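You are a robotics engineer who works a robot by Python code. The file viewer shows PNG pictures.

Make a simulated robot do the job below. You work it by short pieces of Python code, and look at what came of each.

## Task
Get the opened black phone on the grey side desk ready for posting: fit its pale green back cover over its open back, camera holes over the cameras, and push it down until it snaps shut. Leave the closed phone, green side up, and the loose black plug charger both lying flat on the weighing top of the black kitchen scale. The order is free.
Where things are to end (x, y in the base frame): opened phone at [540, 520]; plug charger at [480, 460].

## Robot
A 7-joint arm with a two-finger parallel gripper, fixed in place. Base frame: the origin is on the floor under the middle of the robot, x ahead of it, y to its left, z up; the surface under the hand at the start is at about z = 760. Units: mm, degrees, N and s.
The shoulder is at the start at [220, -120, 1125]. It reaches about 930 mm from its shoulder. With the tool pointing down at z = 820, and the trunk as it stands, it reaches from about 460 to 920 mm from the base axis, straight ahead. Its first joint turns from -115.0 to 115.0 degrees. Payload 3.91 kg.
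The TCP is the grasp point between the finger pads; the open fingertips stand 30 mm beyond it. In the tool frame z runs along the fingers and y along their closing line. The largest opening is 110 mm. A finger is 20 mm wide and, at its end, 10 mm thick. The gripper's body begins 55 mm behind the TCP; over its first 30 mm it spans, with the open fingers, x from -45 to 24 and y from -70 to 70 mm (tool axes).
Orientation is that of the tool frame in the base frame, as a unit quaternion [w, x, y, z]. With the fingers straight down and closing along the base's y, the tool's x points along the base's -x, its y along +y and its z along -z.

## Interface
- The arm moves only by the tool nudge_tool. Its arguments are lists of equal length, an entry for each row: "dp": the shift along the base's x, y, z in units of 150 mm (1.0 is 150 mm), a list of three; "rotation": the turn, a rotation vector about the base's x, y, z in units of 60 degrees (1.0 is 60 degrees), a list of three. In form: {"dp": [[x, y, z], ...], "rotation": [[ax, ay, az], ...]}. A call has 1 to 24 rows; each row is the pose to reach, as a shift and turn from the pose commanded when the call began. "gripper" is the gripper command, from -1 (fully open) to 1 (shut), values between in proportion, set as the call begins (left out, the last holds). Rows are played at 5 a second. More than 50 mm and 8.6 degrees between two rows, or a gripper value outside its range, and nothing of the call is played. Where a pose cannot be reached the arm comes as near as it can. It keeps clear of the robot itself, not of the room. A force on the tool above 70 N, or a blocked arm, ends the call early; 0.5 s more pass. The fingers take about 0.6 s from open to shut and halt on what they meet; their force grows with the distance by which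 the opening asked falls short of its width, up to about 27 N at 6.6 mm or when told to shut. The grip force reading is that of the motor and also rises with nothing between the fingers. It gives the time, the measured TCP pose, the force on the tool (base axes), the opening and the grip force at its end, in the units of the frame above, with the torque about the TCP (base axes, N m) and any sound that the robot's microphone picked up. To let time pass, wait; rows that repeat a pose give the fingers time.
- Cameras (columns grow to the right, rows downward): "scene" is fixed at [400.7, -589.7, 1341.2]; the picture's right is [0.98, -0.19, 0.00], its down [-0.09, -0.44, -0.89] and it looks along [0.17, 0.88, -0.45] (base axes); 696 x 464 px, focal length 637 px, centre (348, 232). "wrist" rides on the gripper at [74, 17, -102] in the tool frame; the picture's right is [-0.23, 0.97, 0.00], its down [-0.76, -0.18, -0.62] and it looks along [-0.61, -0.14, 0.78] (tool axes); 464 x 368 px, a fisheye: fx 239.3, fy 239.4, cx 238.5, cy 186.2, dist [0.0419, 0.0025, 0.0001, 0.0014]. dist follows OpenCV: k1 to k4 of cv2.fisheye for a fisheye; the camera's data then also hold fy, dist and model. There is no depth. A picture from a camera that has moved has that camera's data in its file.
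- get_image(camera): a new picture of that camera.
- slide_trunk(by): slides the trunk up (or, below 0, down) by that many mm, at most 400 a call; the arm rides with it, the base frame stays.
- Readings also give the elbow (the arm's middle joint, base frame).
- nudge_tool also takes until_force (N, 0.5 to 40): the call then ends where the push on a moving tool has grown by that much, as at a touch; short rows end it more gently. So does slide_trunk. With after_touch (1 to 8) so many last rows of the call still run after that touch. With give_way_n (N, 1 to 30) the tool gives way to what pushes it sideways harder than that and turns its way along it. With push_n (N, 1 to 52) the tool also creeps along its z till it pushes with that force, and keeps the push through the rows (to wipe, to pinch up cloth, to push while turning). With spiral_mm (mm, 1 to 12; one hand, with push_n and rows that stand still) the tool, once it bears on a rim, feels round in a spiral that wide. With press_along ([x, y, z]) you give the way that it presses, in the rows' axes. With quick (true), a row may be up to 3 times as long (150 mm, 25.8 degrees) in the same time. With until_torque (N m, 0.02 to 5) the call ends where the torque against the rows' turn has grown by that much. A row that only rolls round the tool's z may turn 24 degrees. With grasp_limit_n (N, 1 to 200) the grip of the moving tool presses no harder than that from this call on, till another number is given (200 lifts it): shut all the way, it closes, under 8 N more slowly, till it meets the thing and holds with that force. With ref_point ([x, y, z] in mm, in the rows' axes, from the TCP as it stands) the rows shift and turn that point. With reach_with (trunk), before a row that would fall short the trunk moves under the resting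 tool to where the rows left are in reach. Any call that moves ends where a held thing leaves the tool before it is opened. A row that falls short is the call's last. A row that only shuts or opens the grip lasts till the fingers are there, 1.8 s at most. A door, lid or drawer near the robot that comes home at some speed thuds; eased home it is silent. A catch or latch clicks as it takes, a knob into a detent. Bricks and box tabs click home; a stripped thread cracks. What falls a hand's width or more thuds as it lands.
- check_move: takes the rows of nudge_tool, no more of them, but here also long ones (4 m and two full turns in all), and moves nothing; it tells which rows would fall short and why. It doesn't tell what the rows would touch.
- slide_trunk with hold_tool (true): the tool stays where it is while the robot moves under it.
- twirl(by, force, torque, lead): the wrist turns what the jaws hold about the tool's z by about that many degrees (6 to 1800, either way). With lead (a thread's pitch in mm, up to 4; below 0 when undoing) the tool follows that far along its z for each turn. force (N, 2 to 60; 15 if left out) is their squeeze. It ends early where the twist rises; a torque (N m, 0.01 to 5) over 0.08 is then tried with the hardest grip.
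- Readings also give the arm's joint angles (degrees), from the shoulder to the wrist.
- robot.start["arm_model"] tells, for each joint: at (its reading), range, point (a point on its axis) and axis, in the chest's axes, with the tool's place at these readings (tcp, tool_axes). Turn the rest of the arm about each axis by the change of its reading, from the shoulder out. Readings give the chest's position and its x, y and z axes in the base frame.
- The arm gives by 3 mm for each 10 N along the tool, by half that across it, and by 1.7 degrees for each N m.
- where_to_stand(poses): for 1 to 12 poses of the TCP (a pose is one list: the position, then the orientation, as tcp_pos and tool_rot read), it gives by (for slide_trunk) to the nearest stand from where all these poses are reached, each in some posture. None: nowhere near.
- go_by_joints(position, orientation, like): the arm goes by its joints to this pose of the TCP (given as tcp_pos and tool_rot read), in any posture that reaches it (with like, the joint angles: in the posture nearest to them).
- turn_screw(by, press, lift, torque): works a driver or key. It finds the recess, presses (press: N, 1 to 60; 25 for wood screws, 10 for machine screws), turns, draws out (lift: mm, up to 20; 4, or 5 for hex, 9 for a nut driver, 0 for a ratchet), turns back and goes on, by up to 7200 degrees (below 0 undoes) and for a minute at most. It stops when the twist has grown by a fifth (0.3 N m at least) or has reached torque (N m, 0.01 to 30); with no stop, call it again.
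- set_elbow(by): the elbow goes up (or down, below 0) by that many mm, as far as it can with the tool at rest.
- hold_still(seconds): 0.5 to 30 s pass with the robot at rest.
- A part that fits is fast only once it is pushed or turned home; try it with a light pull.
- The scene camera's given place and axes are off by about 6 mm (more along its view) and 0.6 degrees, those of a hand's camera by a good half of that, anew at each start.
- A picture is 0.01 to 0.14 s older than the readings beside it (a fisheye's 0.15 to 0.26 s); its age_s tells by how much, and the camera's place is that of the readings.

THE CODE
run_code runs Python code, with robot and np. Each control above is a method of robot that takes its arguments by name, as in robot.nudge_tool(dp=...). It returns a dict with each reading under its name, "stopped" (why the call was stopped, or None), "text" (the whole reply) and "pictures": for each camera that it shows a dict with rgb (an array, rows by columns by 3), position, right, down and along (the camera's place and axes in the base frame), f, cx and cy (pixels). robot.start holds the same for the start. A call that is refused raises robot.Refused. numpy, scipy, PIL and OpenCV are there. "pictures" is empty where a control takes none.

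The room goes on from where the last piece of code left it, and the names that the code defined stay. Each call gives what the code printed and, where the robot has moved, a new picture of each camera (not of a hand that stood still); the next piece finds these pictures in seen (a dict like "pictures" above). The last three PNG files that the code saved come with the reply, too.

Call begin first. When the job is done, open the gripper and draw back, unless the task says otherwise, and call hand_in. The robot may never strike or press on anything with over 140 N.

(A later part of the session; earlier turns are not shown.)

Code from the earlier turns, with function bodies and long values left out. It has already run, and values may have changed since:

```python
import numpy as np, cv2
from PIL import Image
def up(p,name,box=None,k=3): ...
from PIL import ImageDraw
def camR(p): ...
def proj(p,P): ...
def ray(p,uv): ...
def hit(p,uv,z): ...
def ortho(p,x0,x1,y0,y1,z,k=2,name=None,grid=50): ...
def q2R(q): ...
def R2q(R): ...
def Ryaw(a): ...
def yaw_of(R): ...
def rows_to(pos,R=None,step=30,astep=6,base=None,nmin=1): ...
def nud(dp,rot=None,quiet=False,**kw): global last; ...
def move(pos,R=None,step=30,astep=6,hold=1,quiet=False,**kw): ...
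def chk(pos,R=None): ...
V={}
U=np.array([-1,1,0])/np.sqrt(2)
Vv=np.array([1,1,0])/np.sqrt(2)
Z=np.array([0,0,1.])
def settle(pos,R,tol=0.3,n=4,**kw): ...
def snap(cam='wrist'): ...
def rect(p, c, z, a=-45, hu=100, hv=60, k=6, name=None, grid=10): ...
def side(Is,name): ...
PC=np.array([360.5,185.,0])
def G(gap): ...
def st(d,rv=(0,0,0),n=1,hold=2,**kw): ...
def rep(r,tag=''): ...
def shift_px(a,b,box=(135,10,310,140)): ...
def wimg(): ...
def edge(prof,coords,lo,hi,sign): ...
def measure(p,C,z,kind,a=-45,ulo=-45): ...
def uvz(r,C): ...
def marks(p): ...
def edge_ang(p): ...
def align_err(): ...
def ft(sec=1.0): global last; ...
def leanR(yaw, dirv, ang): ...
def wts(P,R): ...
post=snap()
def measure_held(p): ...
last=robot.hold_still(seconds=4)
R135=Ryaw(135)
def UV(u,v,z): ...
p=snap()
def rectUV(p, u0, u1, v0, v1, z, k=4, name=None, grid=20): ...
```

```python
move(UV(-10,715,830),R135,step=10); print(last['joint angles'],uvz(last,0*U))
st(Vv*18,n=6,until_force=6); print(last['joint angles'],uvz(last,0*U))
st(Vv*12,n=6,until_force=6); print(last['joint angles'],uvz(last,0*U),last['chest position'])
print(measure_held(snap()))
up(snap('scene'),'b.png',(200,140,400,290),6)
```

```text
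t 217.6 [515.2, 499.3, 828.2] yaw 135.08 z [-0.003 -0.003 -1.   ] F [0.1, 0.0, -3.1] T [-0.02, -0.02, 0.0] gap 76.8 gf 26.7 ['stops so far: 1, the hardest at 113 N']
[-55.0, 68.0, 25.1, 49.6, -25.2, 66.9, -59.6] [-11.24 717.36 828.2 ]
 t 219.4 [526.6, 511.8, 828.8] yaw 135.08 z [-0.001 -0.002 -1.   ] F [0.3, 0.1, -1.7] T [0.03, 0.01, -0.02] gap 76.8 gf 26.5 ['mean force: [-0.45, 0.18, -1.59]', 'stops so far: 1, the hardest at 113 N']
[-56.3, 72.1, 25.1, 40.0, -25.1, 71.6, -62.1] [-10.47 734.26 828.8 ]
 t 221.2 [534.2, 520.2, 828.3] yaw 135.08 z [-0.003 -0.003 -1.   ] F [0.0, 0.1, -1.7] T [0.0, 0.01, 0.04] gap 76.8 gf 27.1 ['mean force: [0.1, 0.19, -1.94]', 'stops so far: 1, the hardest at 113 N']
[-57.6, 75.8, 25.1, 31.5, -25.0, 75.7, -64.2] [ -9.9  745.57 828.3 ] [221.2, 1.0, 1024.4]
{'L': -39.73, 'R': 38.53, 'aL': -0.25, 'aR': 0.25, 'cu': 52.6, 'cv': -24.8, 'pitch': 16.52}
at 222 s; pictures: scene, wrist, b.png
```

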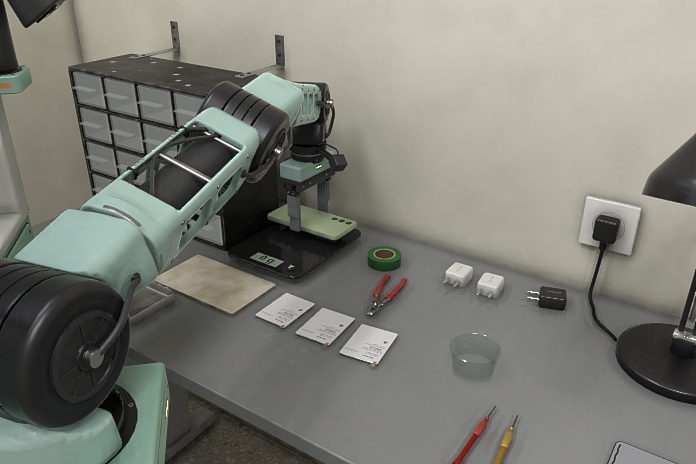

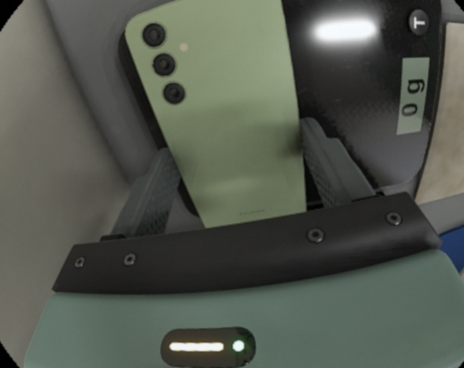

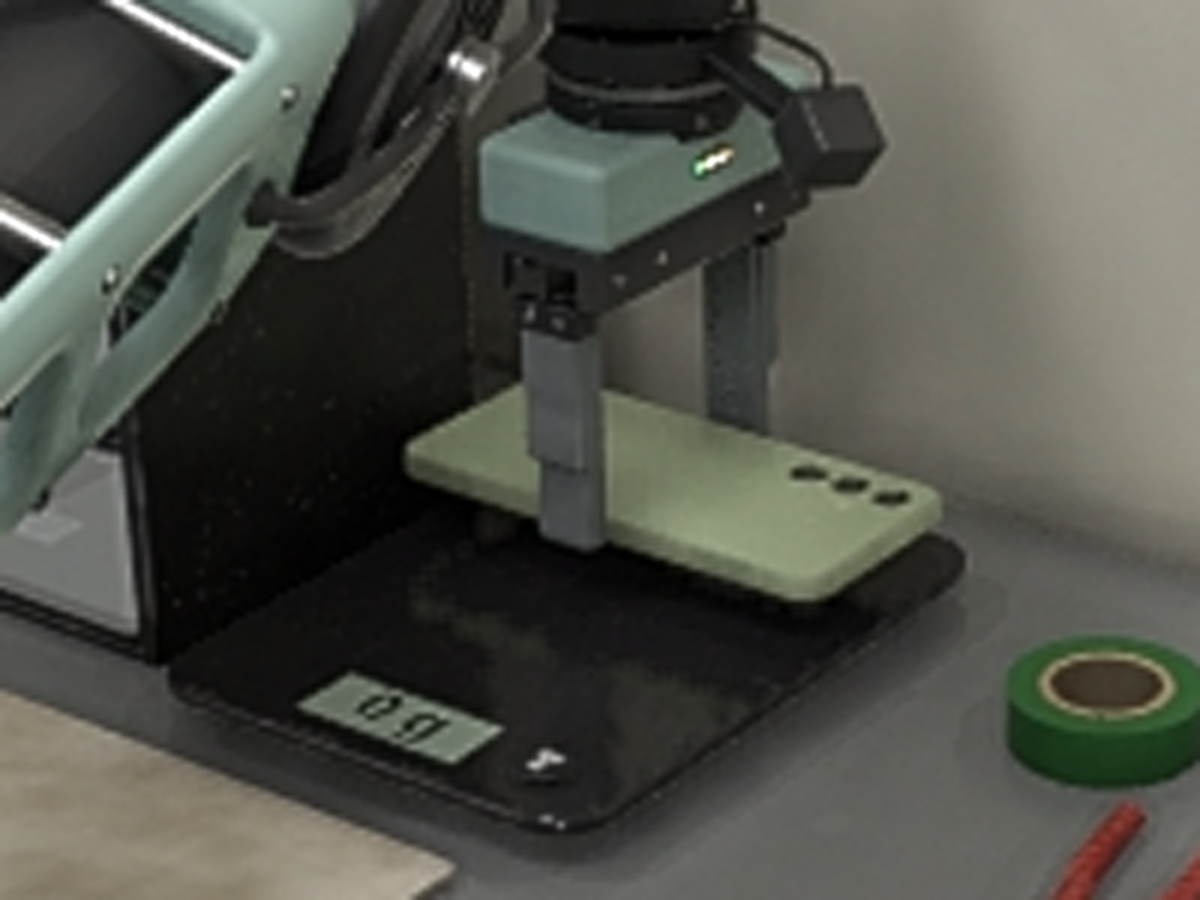

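```python
st(Vv*4-Z*12,n=8,until_force=3); print(last['joint angles'],uvz(last,0*U))
if not last['stopped']:
    r=nud([-Z*(i+1)*0.6/150 for i in range(24)],until_force=2.5); print(uvz(last,0*U))
ft()
up(snap('scene'),'b.png',(200,140,400,290),6)
```

```text
t 224.4 [537.4, 523.0, 817.3] yaw 135.08 z [-0.001 -0.002 -1.   ] F [-0.3, -0.1, -2.1] T [0.02, 0.01, -0.03] gap 76.8 gf 27.1 ['mean force: [-0.11, -0.31, -1.73]', 'stops so far: 1, the hardest at 113 N']
[-58.3, 78.3, 24.9, 27.8, -25.1, 76.6, -65.1] [-10.18 749.82 817.3 ]
 t 228.8 [537.7, 523.2, 808.6] yaw 134.97 z [ 0.    -0.004 -1.   ] F [-0.5, -0.8, -1.1] T [-0.04, -0.09, -0.05] gap 76.8 gf 26.9 ['stops so far: 1, the hardest at 113 N', "stopped in row 19: the force on the tool changed by as much as was asked; the commanded pose now lies on the row's line, as far along as the tool got"]
[-10.25 750.17 808.6 ]
F uvz [-0.22 -0.12 -1.2 ] T uvz [-0.012 -0.03   0.002] contact u,v mm None [113.91 364.51 808.4 ] 76.8
at 231 s; pictures: scene, wrist, b.png
```

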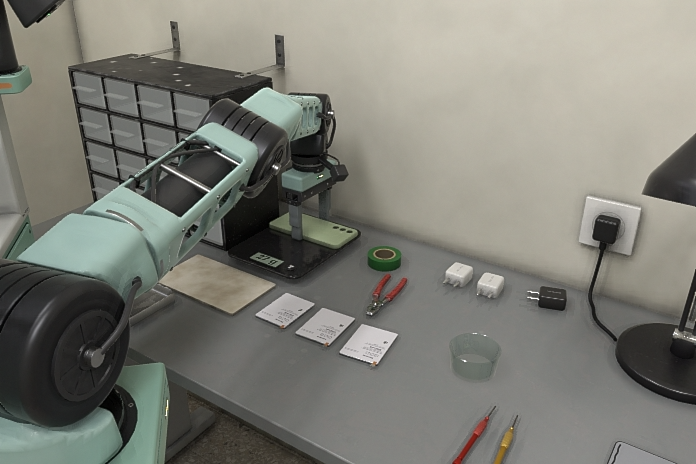

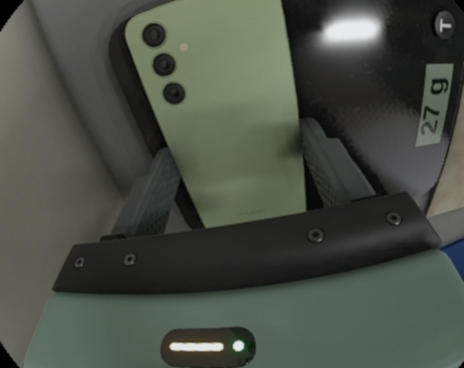

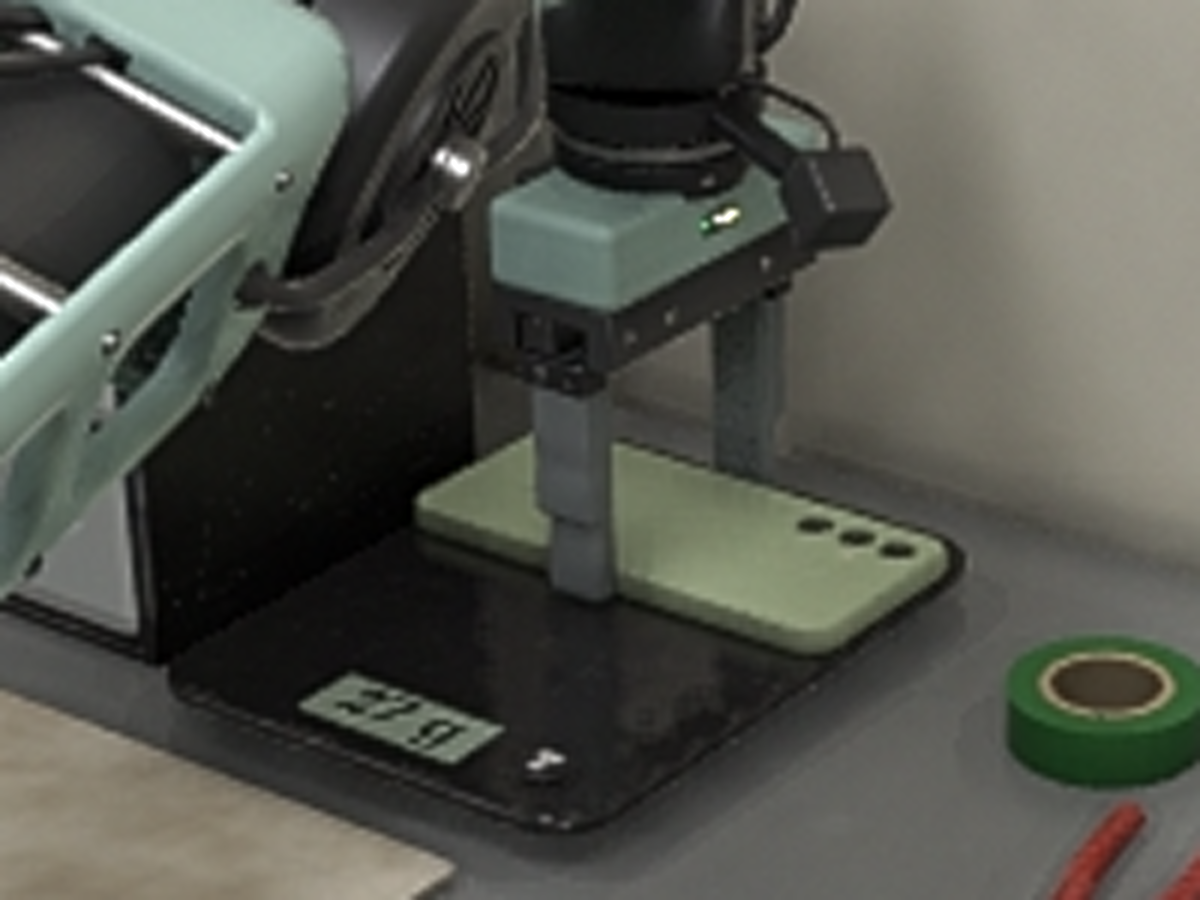

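```python
st(Z*1.0,until_force=5); print(uvz(last,0*U))
nud([[0,0,0]]*5,gripper=G(82))
nud([[0,0,0]]*4,gripper=G(92))
st(Z*25,n=6,until_force=5)
st(Z*25-Vv*40,n=6)
V['s2']=snap(); rectUV(V['s2'],-140,120,560,860,786,name='a.png')
up(snap('scene'),'b.png',(200,140,400,290),6)
```

```text
t 232.1 [538.1, 522.7, 808.8] yaw 135.08 z [-0.003 -0.003 -1.   ] F [-0.1, 0.4, -1.7] T [0.0, -0.01, 0.06] gap 76.8 gf 26.7 ['mean force: [0.08, 0.24, -2.04]', 'stops so far: 1, the hardest at 113 N']
[-10.89 750.1  808.8 ]
 t 234.1 [537.8, 523.2, 808.8] yaw 135.08 z [-0.003 -0.003 -1.   ] F [0.2, -0.1, 0.2] T [0.0, -0.03, -0.03] gap 81.8 gf 0.0 ['mean force: [0.01, 0.06, -0.26]', 'stops so far: 1, the hardest at 113 N']
 t 235.2 [538.1, 523.1, 808.9] yaw 135.08 z [-0.005 -0.007 -1.   ] F [-0.6, -0.7, -0.5] T [0.0, 0.0, 0.01] gap 92.0 gf 0.1 ['mean force: [-0.15, 0.17, -0.2]', 'stops so far: 1, the hardest at 113 N']
 t 237.1 [536.9, 522.9, 834.1] yaw 135.08 z [-0.007 -0.006 -1.   ] F [0.5, 0.0, 0.8] T [0.02, -0.01, -0.03] gap 92.0 gf 0.1 ['mean force: [-0.08, 0.42, -0.35]', 'stops so far: 1, the hardest at 113 N']
 t 238.8 [510.4, 494.3, 859.8] yaw 135.08 z [-0.005 -0.002 -1.   ] F [0.2, 0.1, 0.2] T [0.01, 0.02, 0.01] gap 92.0 gf 0.1 ['mean force: [-0.28, -0.04, -0.25]', 'stops so far: 1, the hardest at 113 N']
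at 240 s; pictures: scene, wrist, a.png, b.png
```

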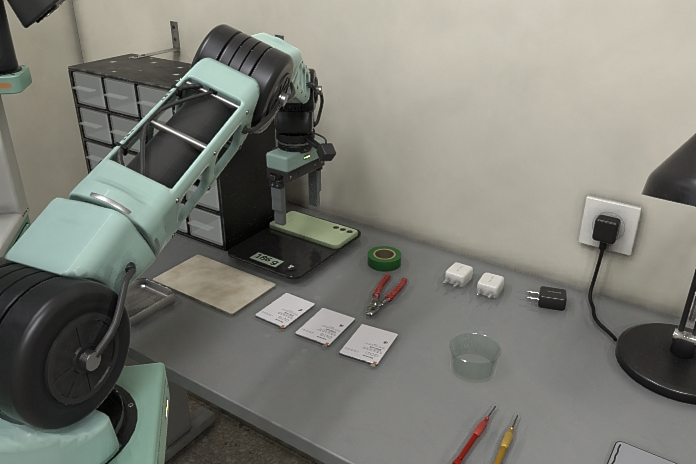

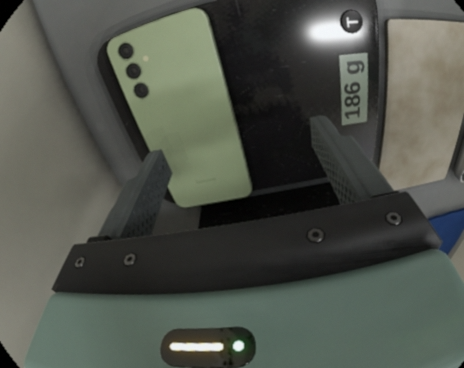

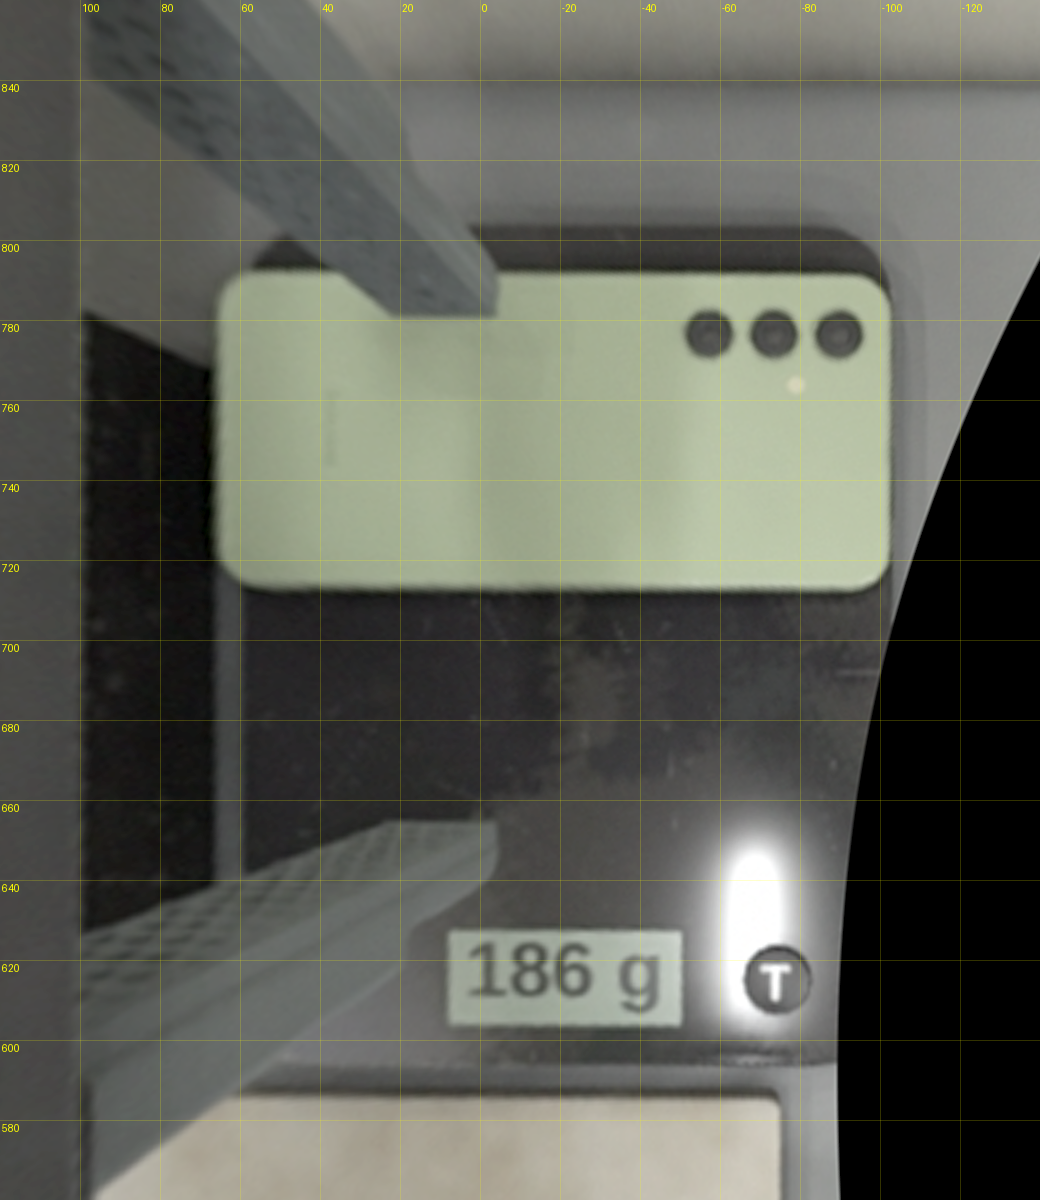

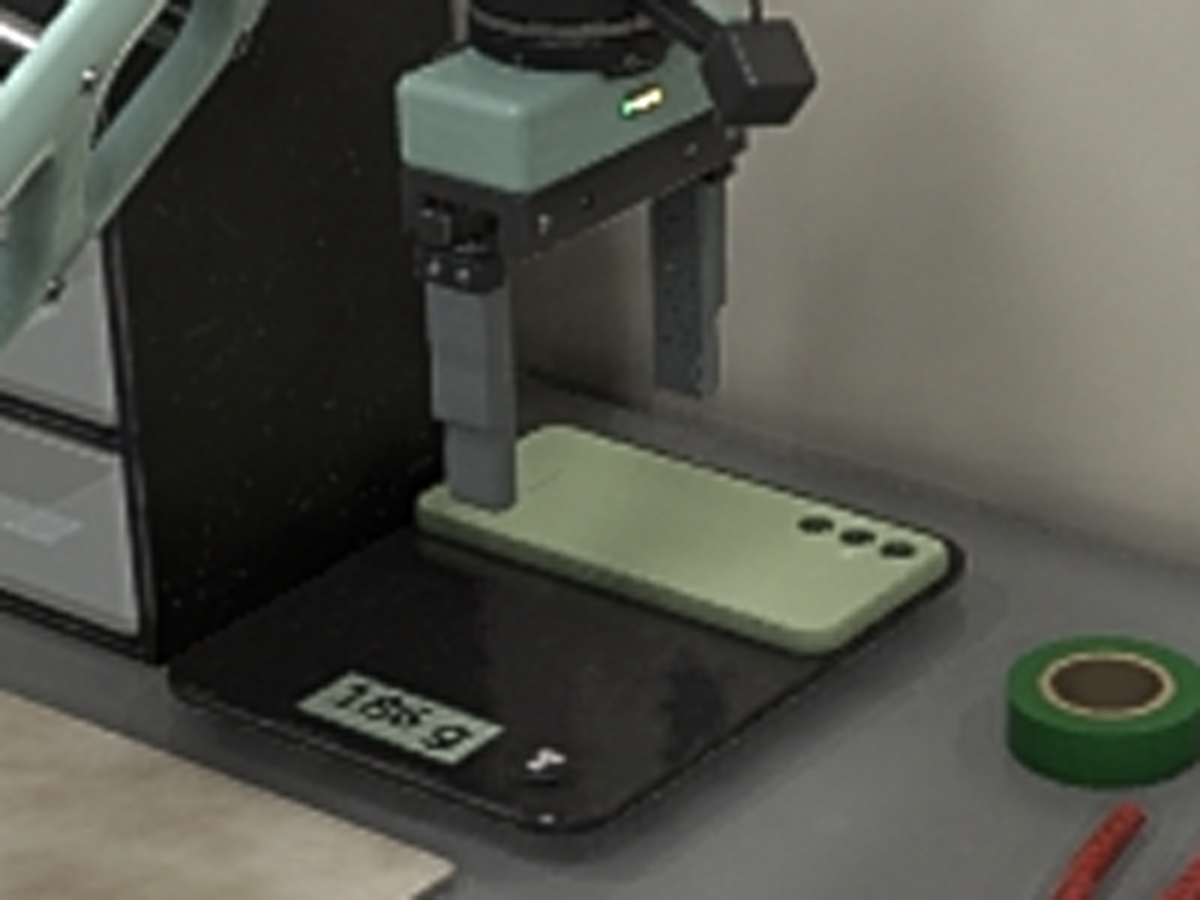

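```python
move(UV(-60,640,900),R135,step=20,quiet=True)
move([640,270,900],Ryaw(40),step=20,astep=6,gripper=G(56))
CY=-27.
def Rch(yaw,lean=25): return leanR(yaw,[np.cos(np.radians(yaw)),np.sin(np.radians(yaw))],lean)
RC=Rch(CY); zc_=RC.as_matrix()[:,2]; Pc=np.array([888,211,774.])
chk(Pc-22.3*zc_,RC)
pre_=Pc-zc_*85-Vv*15
chk(pre_,RC)
move([760,230,880],Rch(-15,20),step=20,astep=6)
move(pre_,RC,step=10,until_force=6); print(last['joint angles'])
V['h2']=snap(); up(V['h2'],'a.png',(120,40,360,240),5)
ortho(V['h2'],820,960,140,280,784,7,'b.png',10)
up(snap('scene'),'c.png',(400,120,696,350),4)
```

```text
t 244.7 [640.2, 271.9, 897.6] yaw 39.62 z [ 0.002  0.001 -1.   ] F [0.5, -0.1, -0.1] T [-0.02, -0.02, 0.01] gap 55.8 gf 0.1 ['stops so far: 1, the hardest at 113 N']
every row is in reach
every row is in reach
 t 247.2 [758.6, 229.3, 882.0] yaw -15.06 z [ 0.322 -0.088 -0.942] F [-0.1, -0.7, -1.2] T [0.0, 0.0, -0.01] gap 55.8 gf 0.0 ['stops so far: 1, the hardest at 113 N']
 t 251.3 [845.3, 216.9, 851.2] yaw -26.91 z [ 0.381 -0.193 -0.904] F [-0.5, 0.0, -0.2] T [0.04, 0.03, -0.01] gap 55.8 gf 0.0 ['stops so far: 1, the hardest at 113 N']
[-46.3, 63.5, -25.6, 59.5, 0.3, 47.5, 63.4]
at 252 s; pictures: scene, wrist, a.png, b.png, c.png
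```

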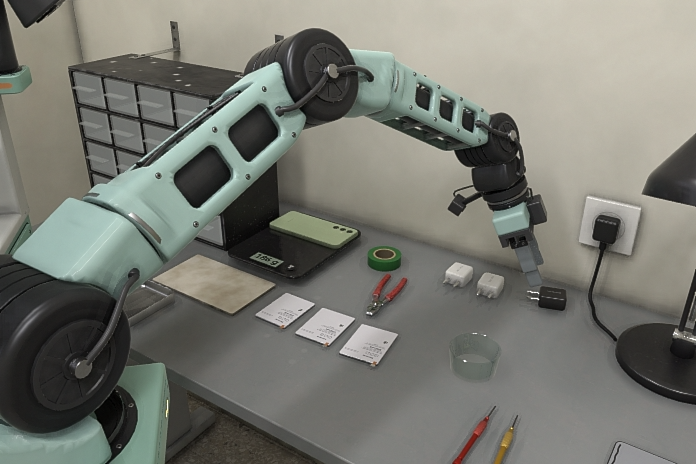

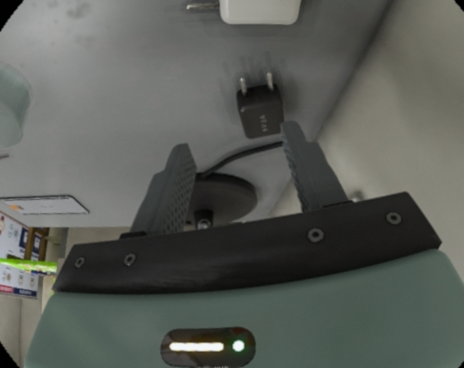

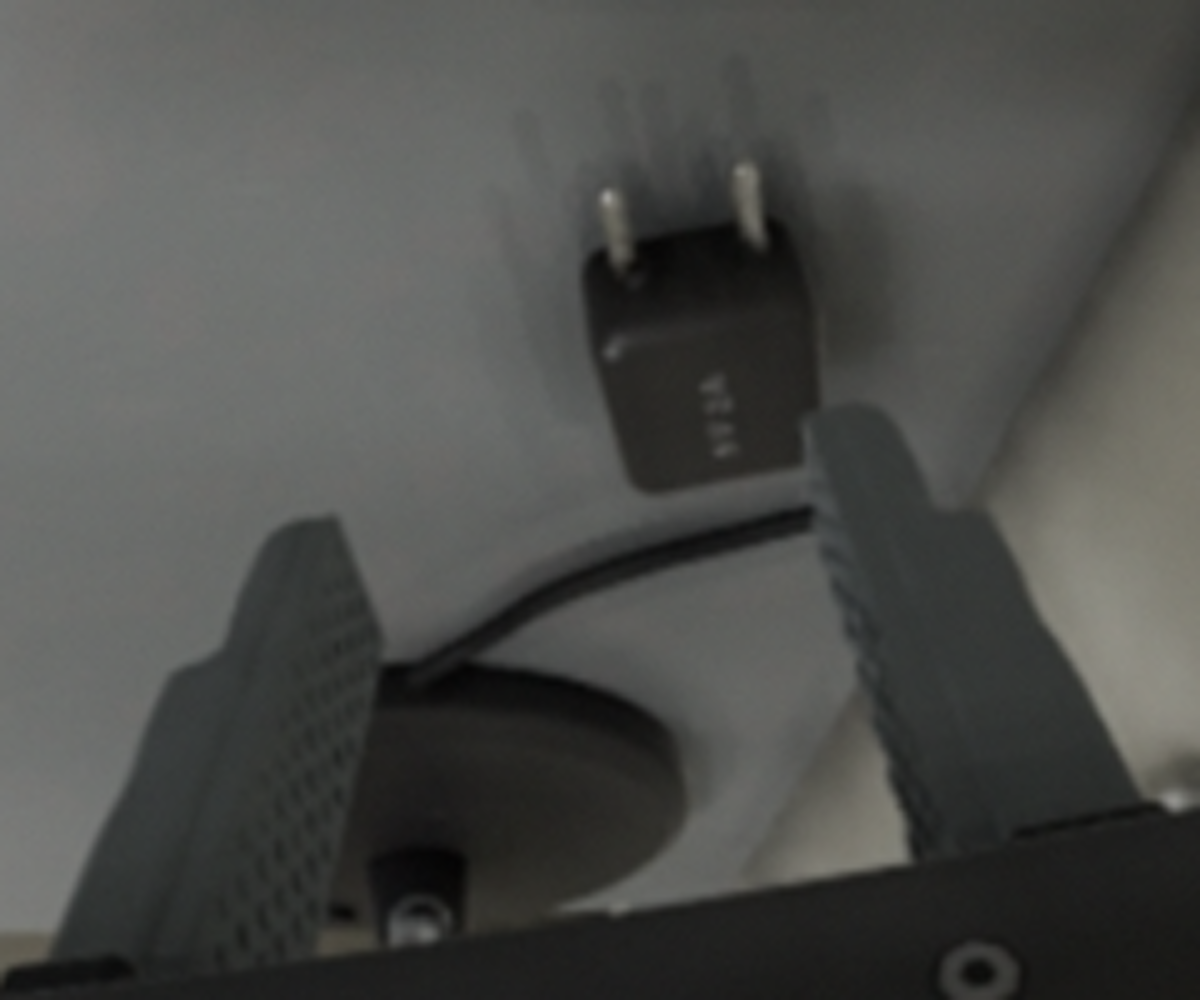

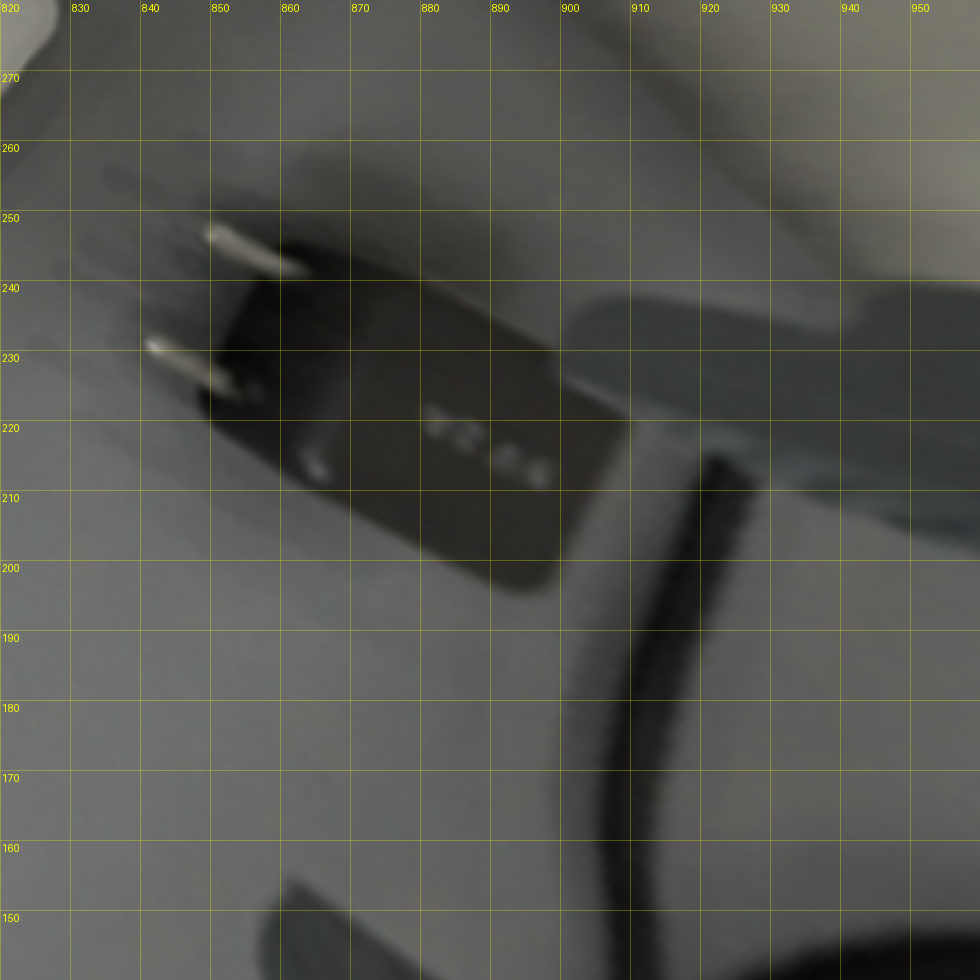

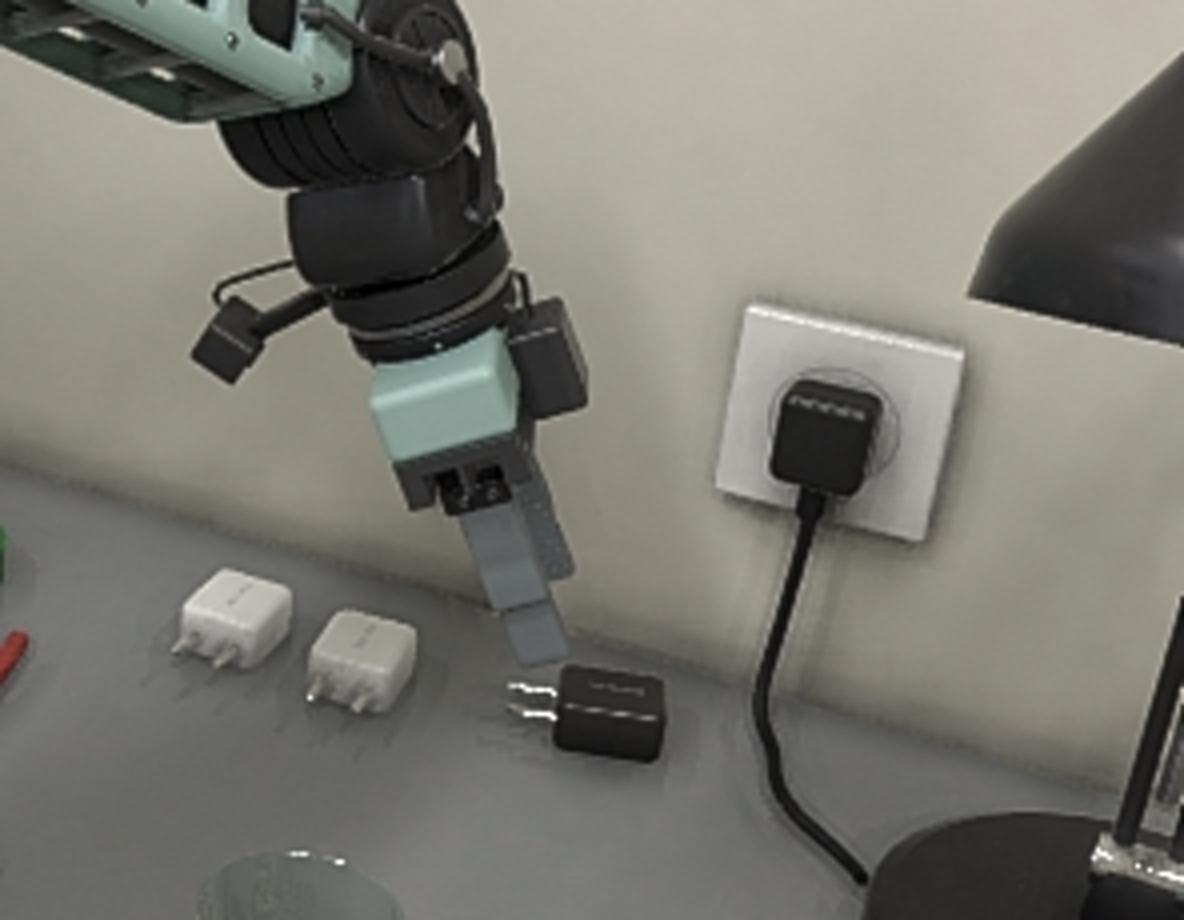

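```python
Pc=np.array([890.9,215.5,775.])
move(Pc-zc_*58,None,step=5,until_force=4)
if not last['stopped']:
    move(Pc-zc_*22.3,None,step=4,until_force=3); print(Pc-zc_*22.3,last['joint angles'])
V['h3']=snap(); up(V['h3'],'a.png',(120,40,360,240),5)
up(snap('scene'),'c.png',(440,170,640,330),6)
```

```text
t 254.3 [869.6, 226.1, 828.1] yaw -26.91 z [ 0.381 -0.193 -0.904] F [0.2, -0.6, -0.1] T [0.03, -0.01, 0.01] gap 55.8 gf 0.1 ['stops so far: 1, the hardest at 113 N']
 t 256.6 [885.0, 221.7, 792.9] yaw -26.90 z [ 0.383 -0.194 -0.903] F [-0.1, -0.2, 0.6] T [-0.02, 0.02, 0.02] gap 55.8 gf 0.1 ['stops so far: 1, the hardest at 113 N']
[882.503 219.779 795.211] [-41.2, 75.5, -24.4, 42.4, 1.2, 51.5, 63.5]
at 258 s; pictures: scene, wrist, a.png, c.png
```

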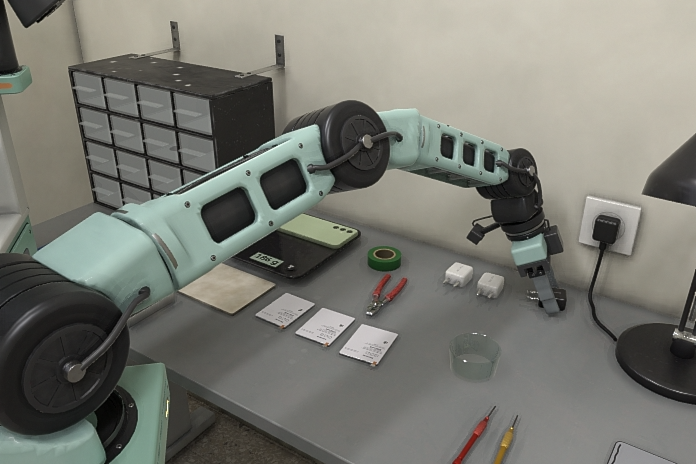

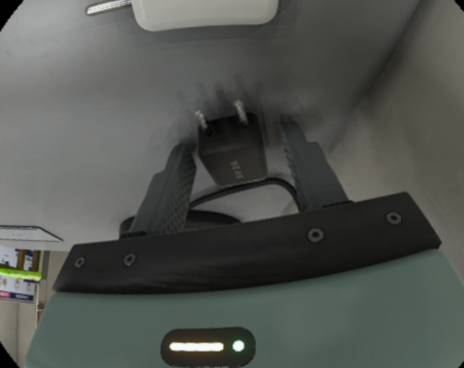

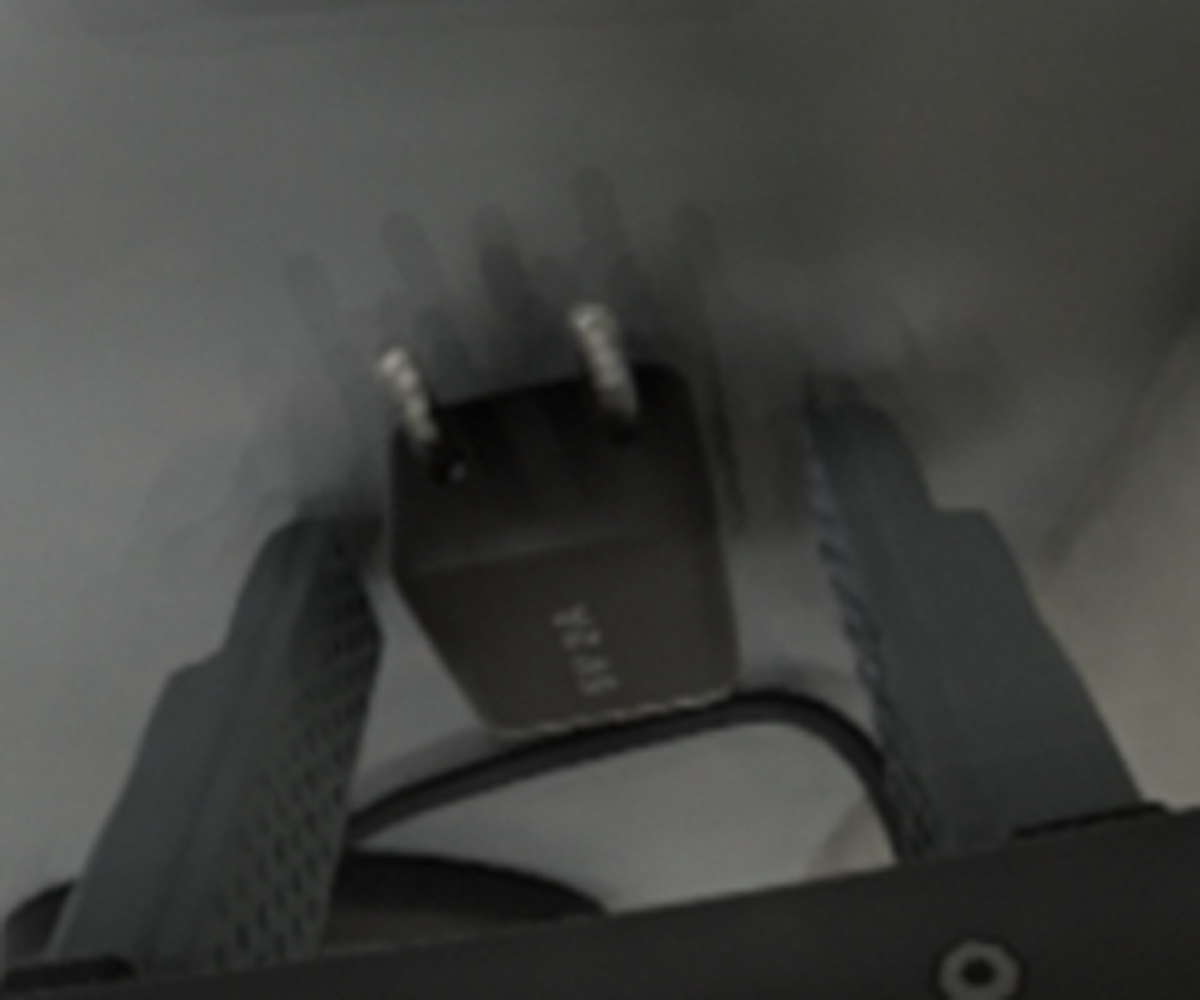

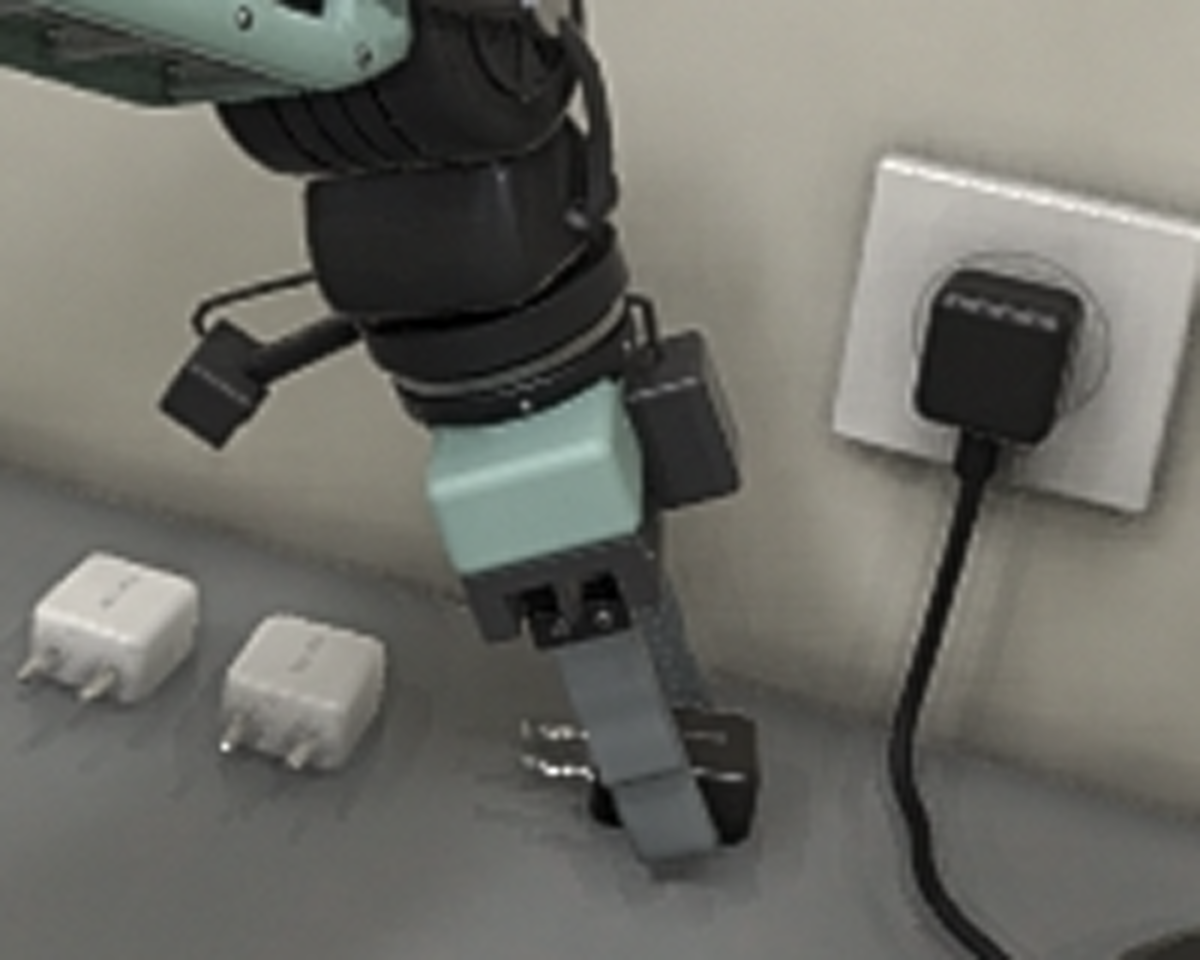

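```python
st(np.array([-1.5,-2.0,2.5]),n=2,until_force=3)
nud([[0,0,0]]*4,gripper=G(40))
nud([[0,0,0]]*7,gripper=G(25))
gch=dict(last); hp=snap()
st(Z*8,n=4,until_force=5)
hp2=snap()
side([Image.fromarray(cv2.resize(np.ascontiguousarray(x['rgb'][70:220,150:330]),None,fx=4,fy=4,interpolation=cv2.INTER_CUBIC)) for x in (hp,hp2)],'a.png')
up(snap('scene'),'c.png',(440,170,640,330),6)
```

```text
t 258.6 [881.0, 218.9, 795.1] yaw -26.90 z [ 0.383 -0.194 -0.903] F [-0.4, 0.0, 0.1] T [0.01, 0.0, -0.02] gap 55.8 gf 0.0 ['mean force: [0.14, -0.19, -0.05]', 'stops so far: 1, the hardest at 113 N']
 t 260.1 [880.8, 219.3, 795.1] yaw -26.93 z [ 0.381 -0.195 -0.904] F [-0.9, -0.1, -0.4] T [0.0, 0.0, 0.04] gap 39.6 gf 0.0 ['mean force: [-0.11, 0.04, -0.09]', 'stops so far: 1, the hardest at 113 N']
 t 262.1 [881.4, 219.4, 796.9] yaw -26.93 z [ 0.381 -0.195 -0.904] F [-0.2, -0.2, -0.1] T [-0.01, 0.01, 0.03] gap 34.9 gf 26.8 ['mean force: [-0.14, -0.13, 0.16]', 'stops so far: 1, the hardest at 113 N']
 t 263.9 [882.0, 219.3, 803.3] yaw -26.91 z [ 0.379 -0.193 -0.905] F [0.2, 0.7, -0.3] T [0.01, 0.0, 0.01] gap 34.9 gf 26.9 ['mean force: [0.19, 0.07, -0.52]', 'stops so far: 1, the hardest at 113 N']
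at 265 s; pictures: scene, wrist, a.png, c.png
```

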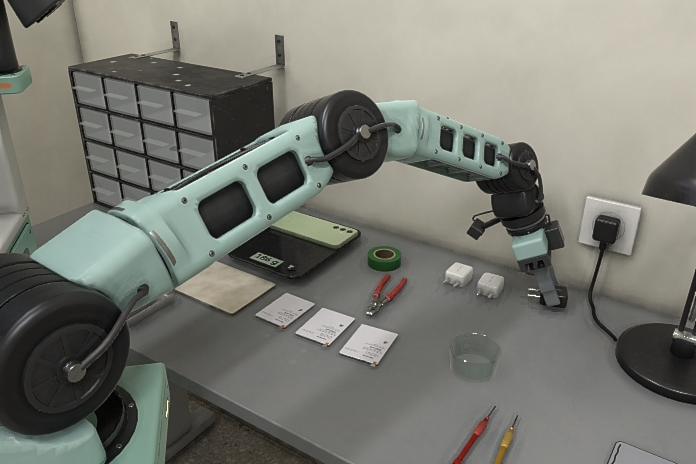

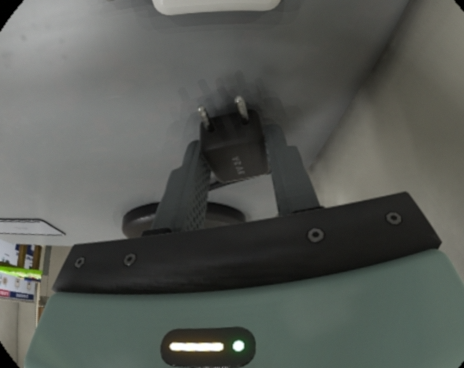

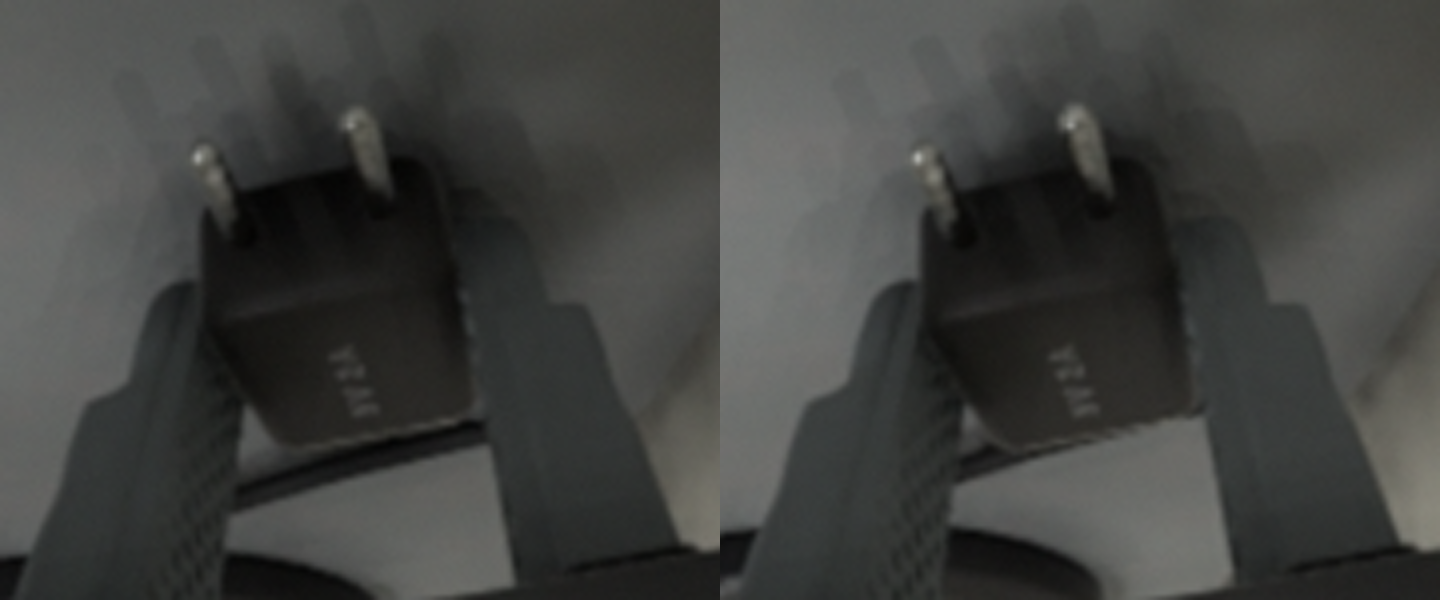

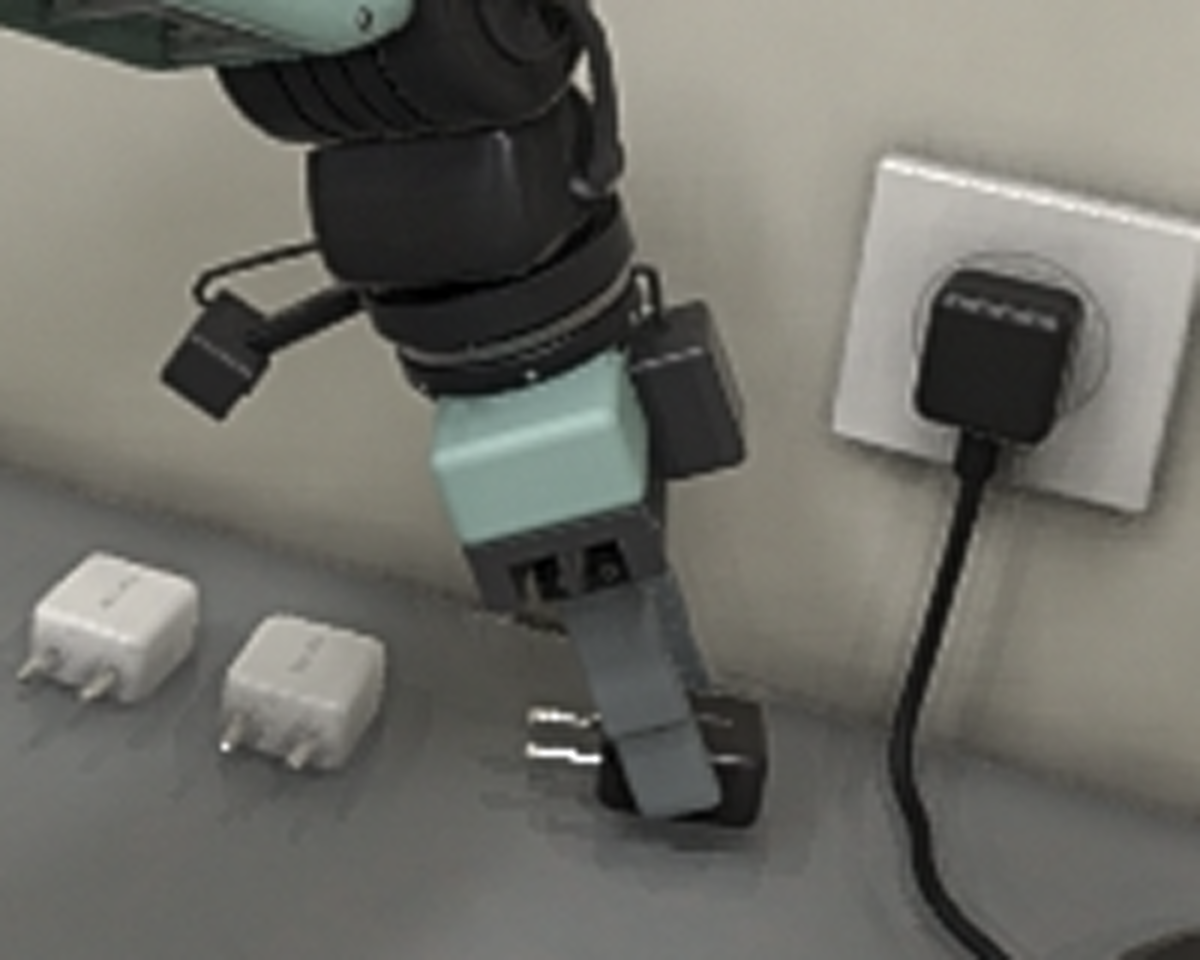

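```python
st(Z*60-Vv*25,n=8)
move([720,250,880],Rch(5),step=15,astep=5)
RS=Rch(45)
move(UV(-60,620,880),RS,step=15,astep=5)
move(UV(-15,656,850),RS,step=10)
move(UV(-15,656,824),None,step=5,until_force=3); print(uvz(last,0*U),last['joint angles'])
up(snap('scene'),'b.png',(200,140,400,290),6)
```

```text
t 267.0 [864.6, 201.9, 864.5] yaw -26.80 z [ 0.38  -0.193 -0.905] F [0.6, -0.4, -0.2] T [0.02, 0.01, -0.02] gap 34.9 gf 26.9 ['mean force: [0.01, -0.52, -0.62]', 'stops so far: 1, the hardest at 113 N']
 t 269.9 [719.0, 250.7, 881.6] yaw 4.93 z [ 0.421  0.036 -0.906] F [-0.4, 0.6, 0.4] T [0.0, 0.0, -0.02] gap 34.9 gf 27.6 ['stops so far: 1, the hardest at 113 N']
 t 274.0 [480.5, 395.3, 878.9] yaw 45.02 z [ 0.299  0.297 -0.907] F [-0.7, 0.1, 0.0] T [-0.01, 0.0, 0.0] gap 34.9 gf 27.1 ['stops so far: 1, the hardest at 113 N']
 t 275.8 [474.5, 451.9, 849.5] yaw 44.90 z [ 0.299  0.305 -0.904] F [0.5, 0.3, -0.6] T [0.0, 0.0, -0.01] gap 34.9 gf 26.9 ['stops so far: 1, the hardest at 113 N']
 t 277.6 [474.7, 454.2, 824.6] yaw 44.90 z [ 0.299  0.305 -0.904] F [-0.7, 0.6, -0.5] T [0.01, 0.0, -0.01] gap 34.9 gf 27.4 ['stops so far: 1, the hardest at 113 N']
[-14.5  656.83 824.6 ] [-75.9, 48.2, -9.4, 94.2, -14.2, 15.4, 39.1]
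at 278 s; pictures: scene, wrist, b.png
```

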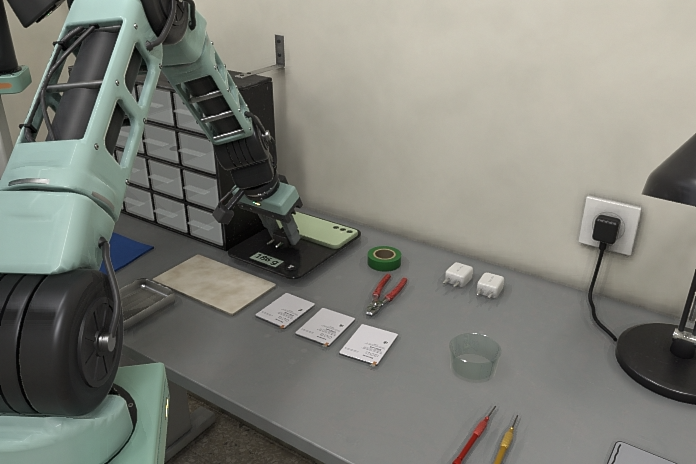

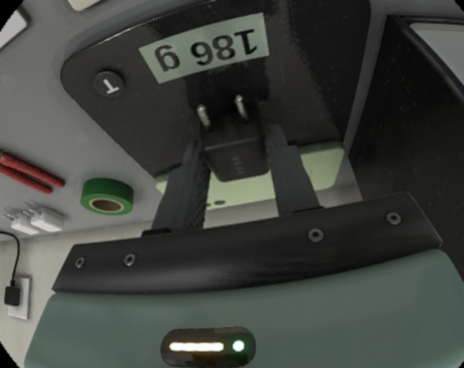

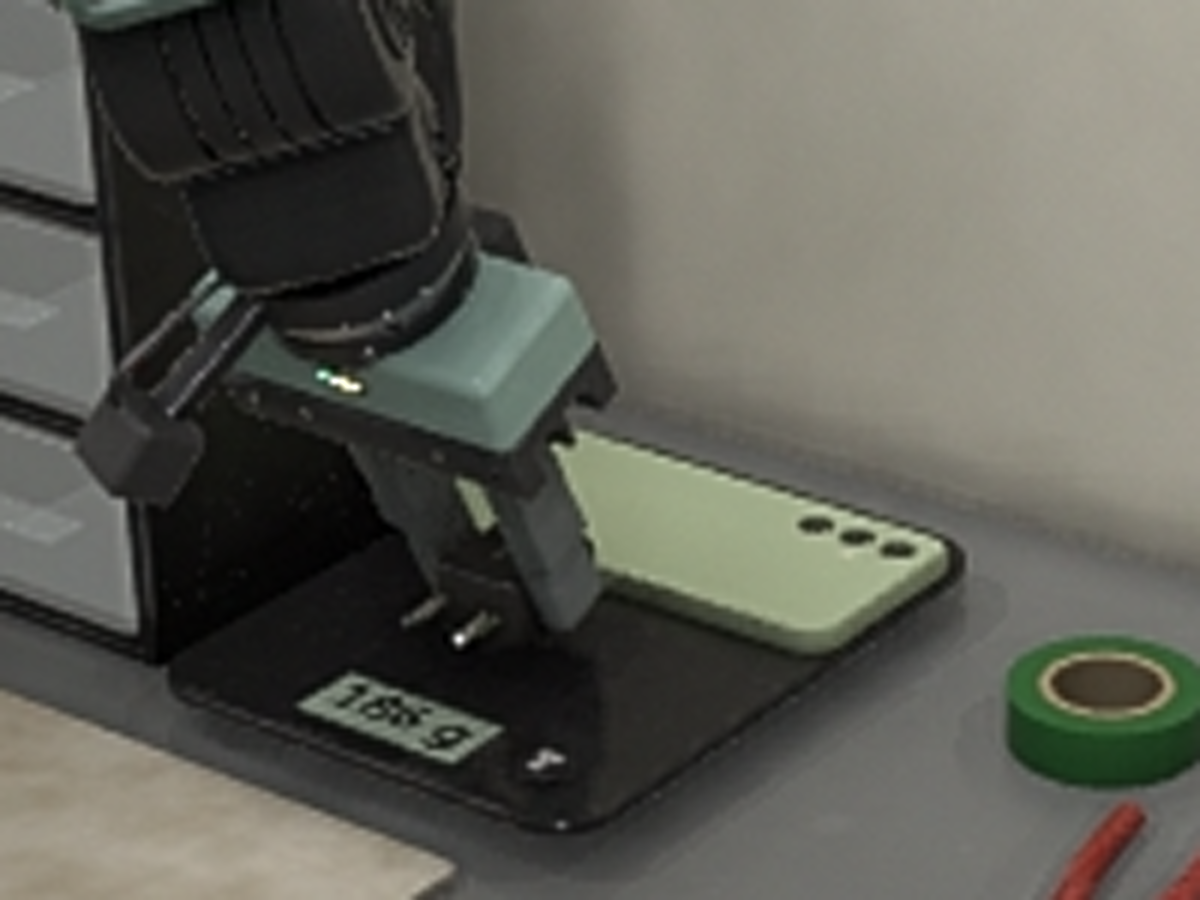

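```python
r=nud([-Z*(i+1)*0.65/150 for i in range(24)],until_force=2.5); print(uvz(last,0*U))
last=robot.hold_still(seconds=1); rep(last)
```

```text
t 282.4 [474.6, 453.9, 815.2] yaw 44.90 z [ 0.299  0.305 -0.904] F [-0.8, 0.4, -0.3] T [0.03, -0.03, -0.01] gap 34.9 gf 27.1 ['stops so far: 1, the hardest at 113 N', "stopped in row 19: the force on the tool changed by as much as was asked; the commanded pose now lies on the row's line, as far along as the tool got"]
[-14.64 656.55 815.2 ]
 t 283.4 [474.6, 453.9, 815.3] yaw 44.90 z [ 0.299  0.305 -0.904] F [0.5, -1.1, 0.1] T [0.02, -0.03, 0.02] gap 34.9 gf 26.4 ['mean force: [-0.16, 0.14, -0.75]', 'stops so far: 1, the hardest at 113 N']
at 283 s; pictures: scene, wrist
```

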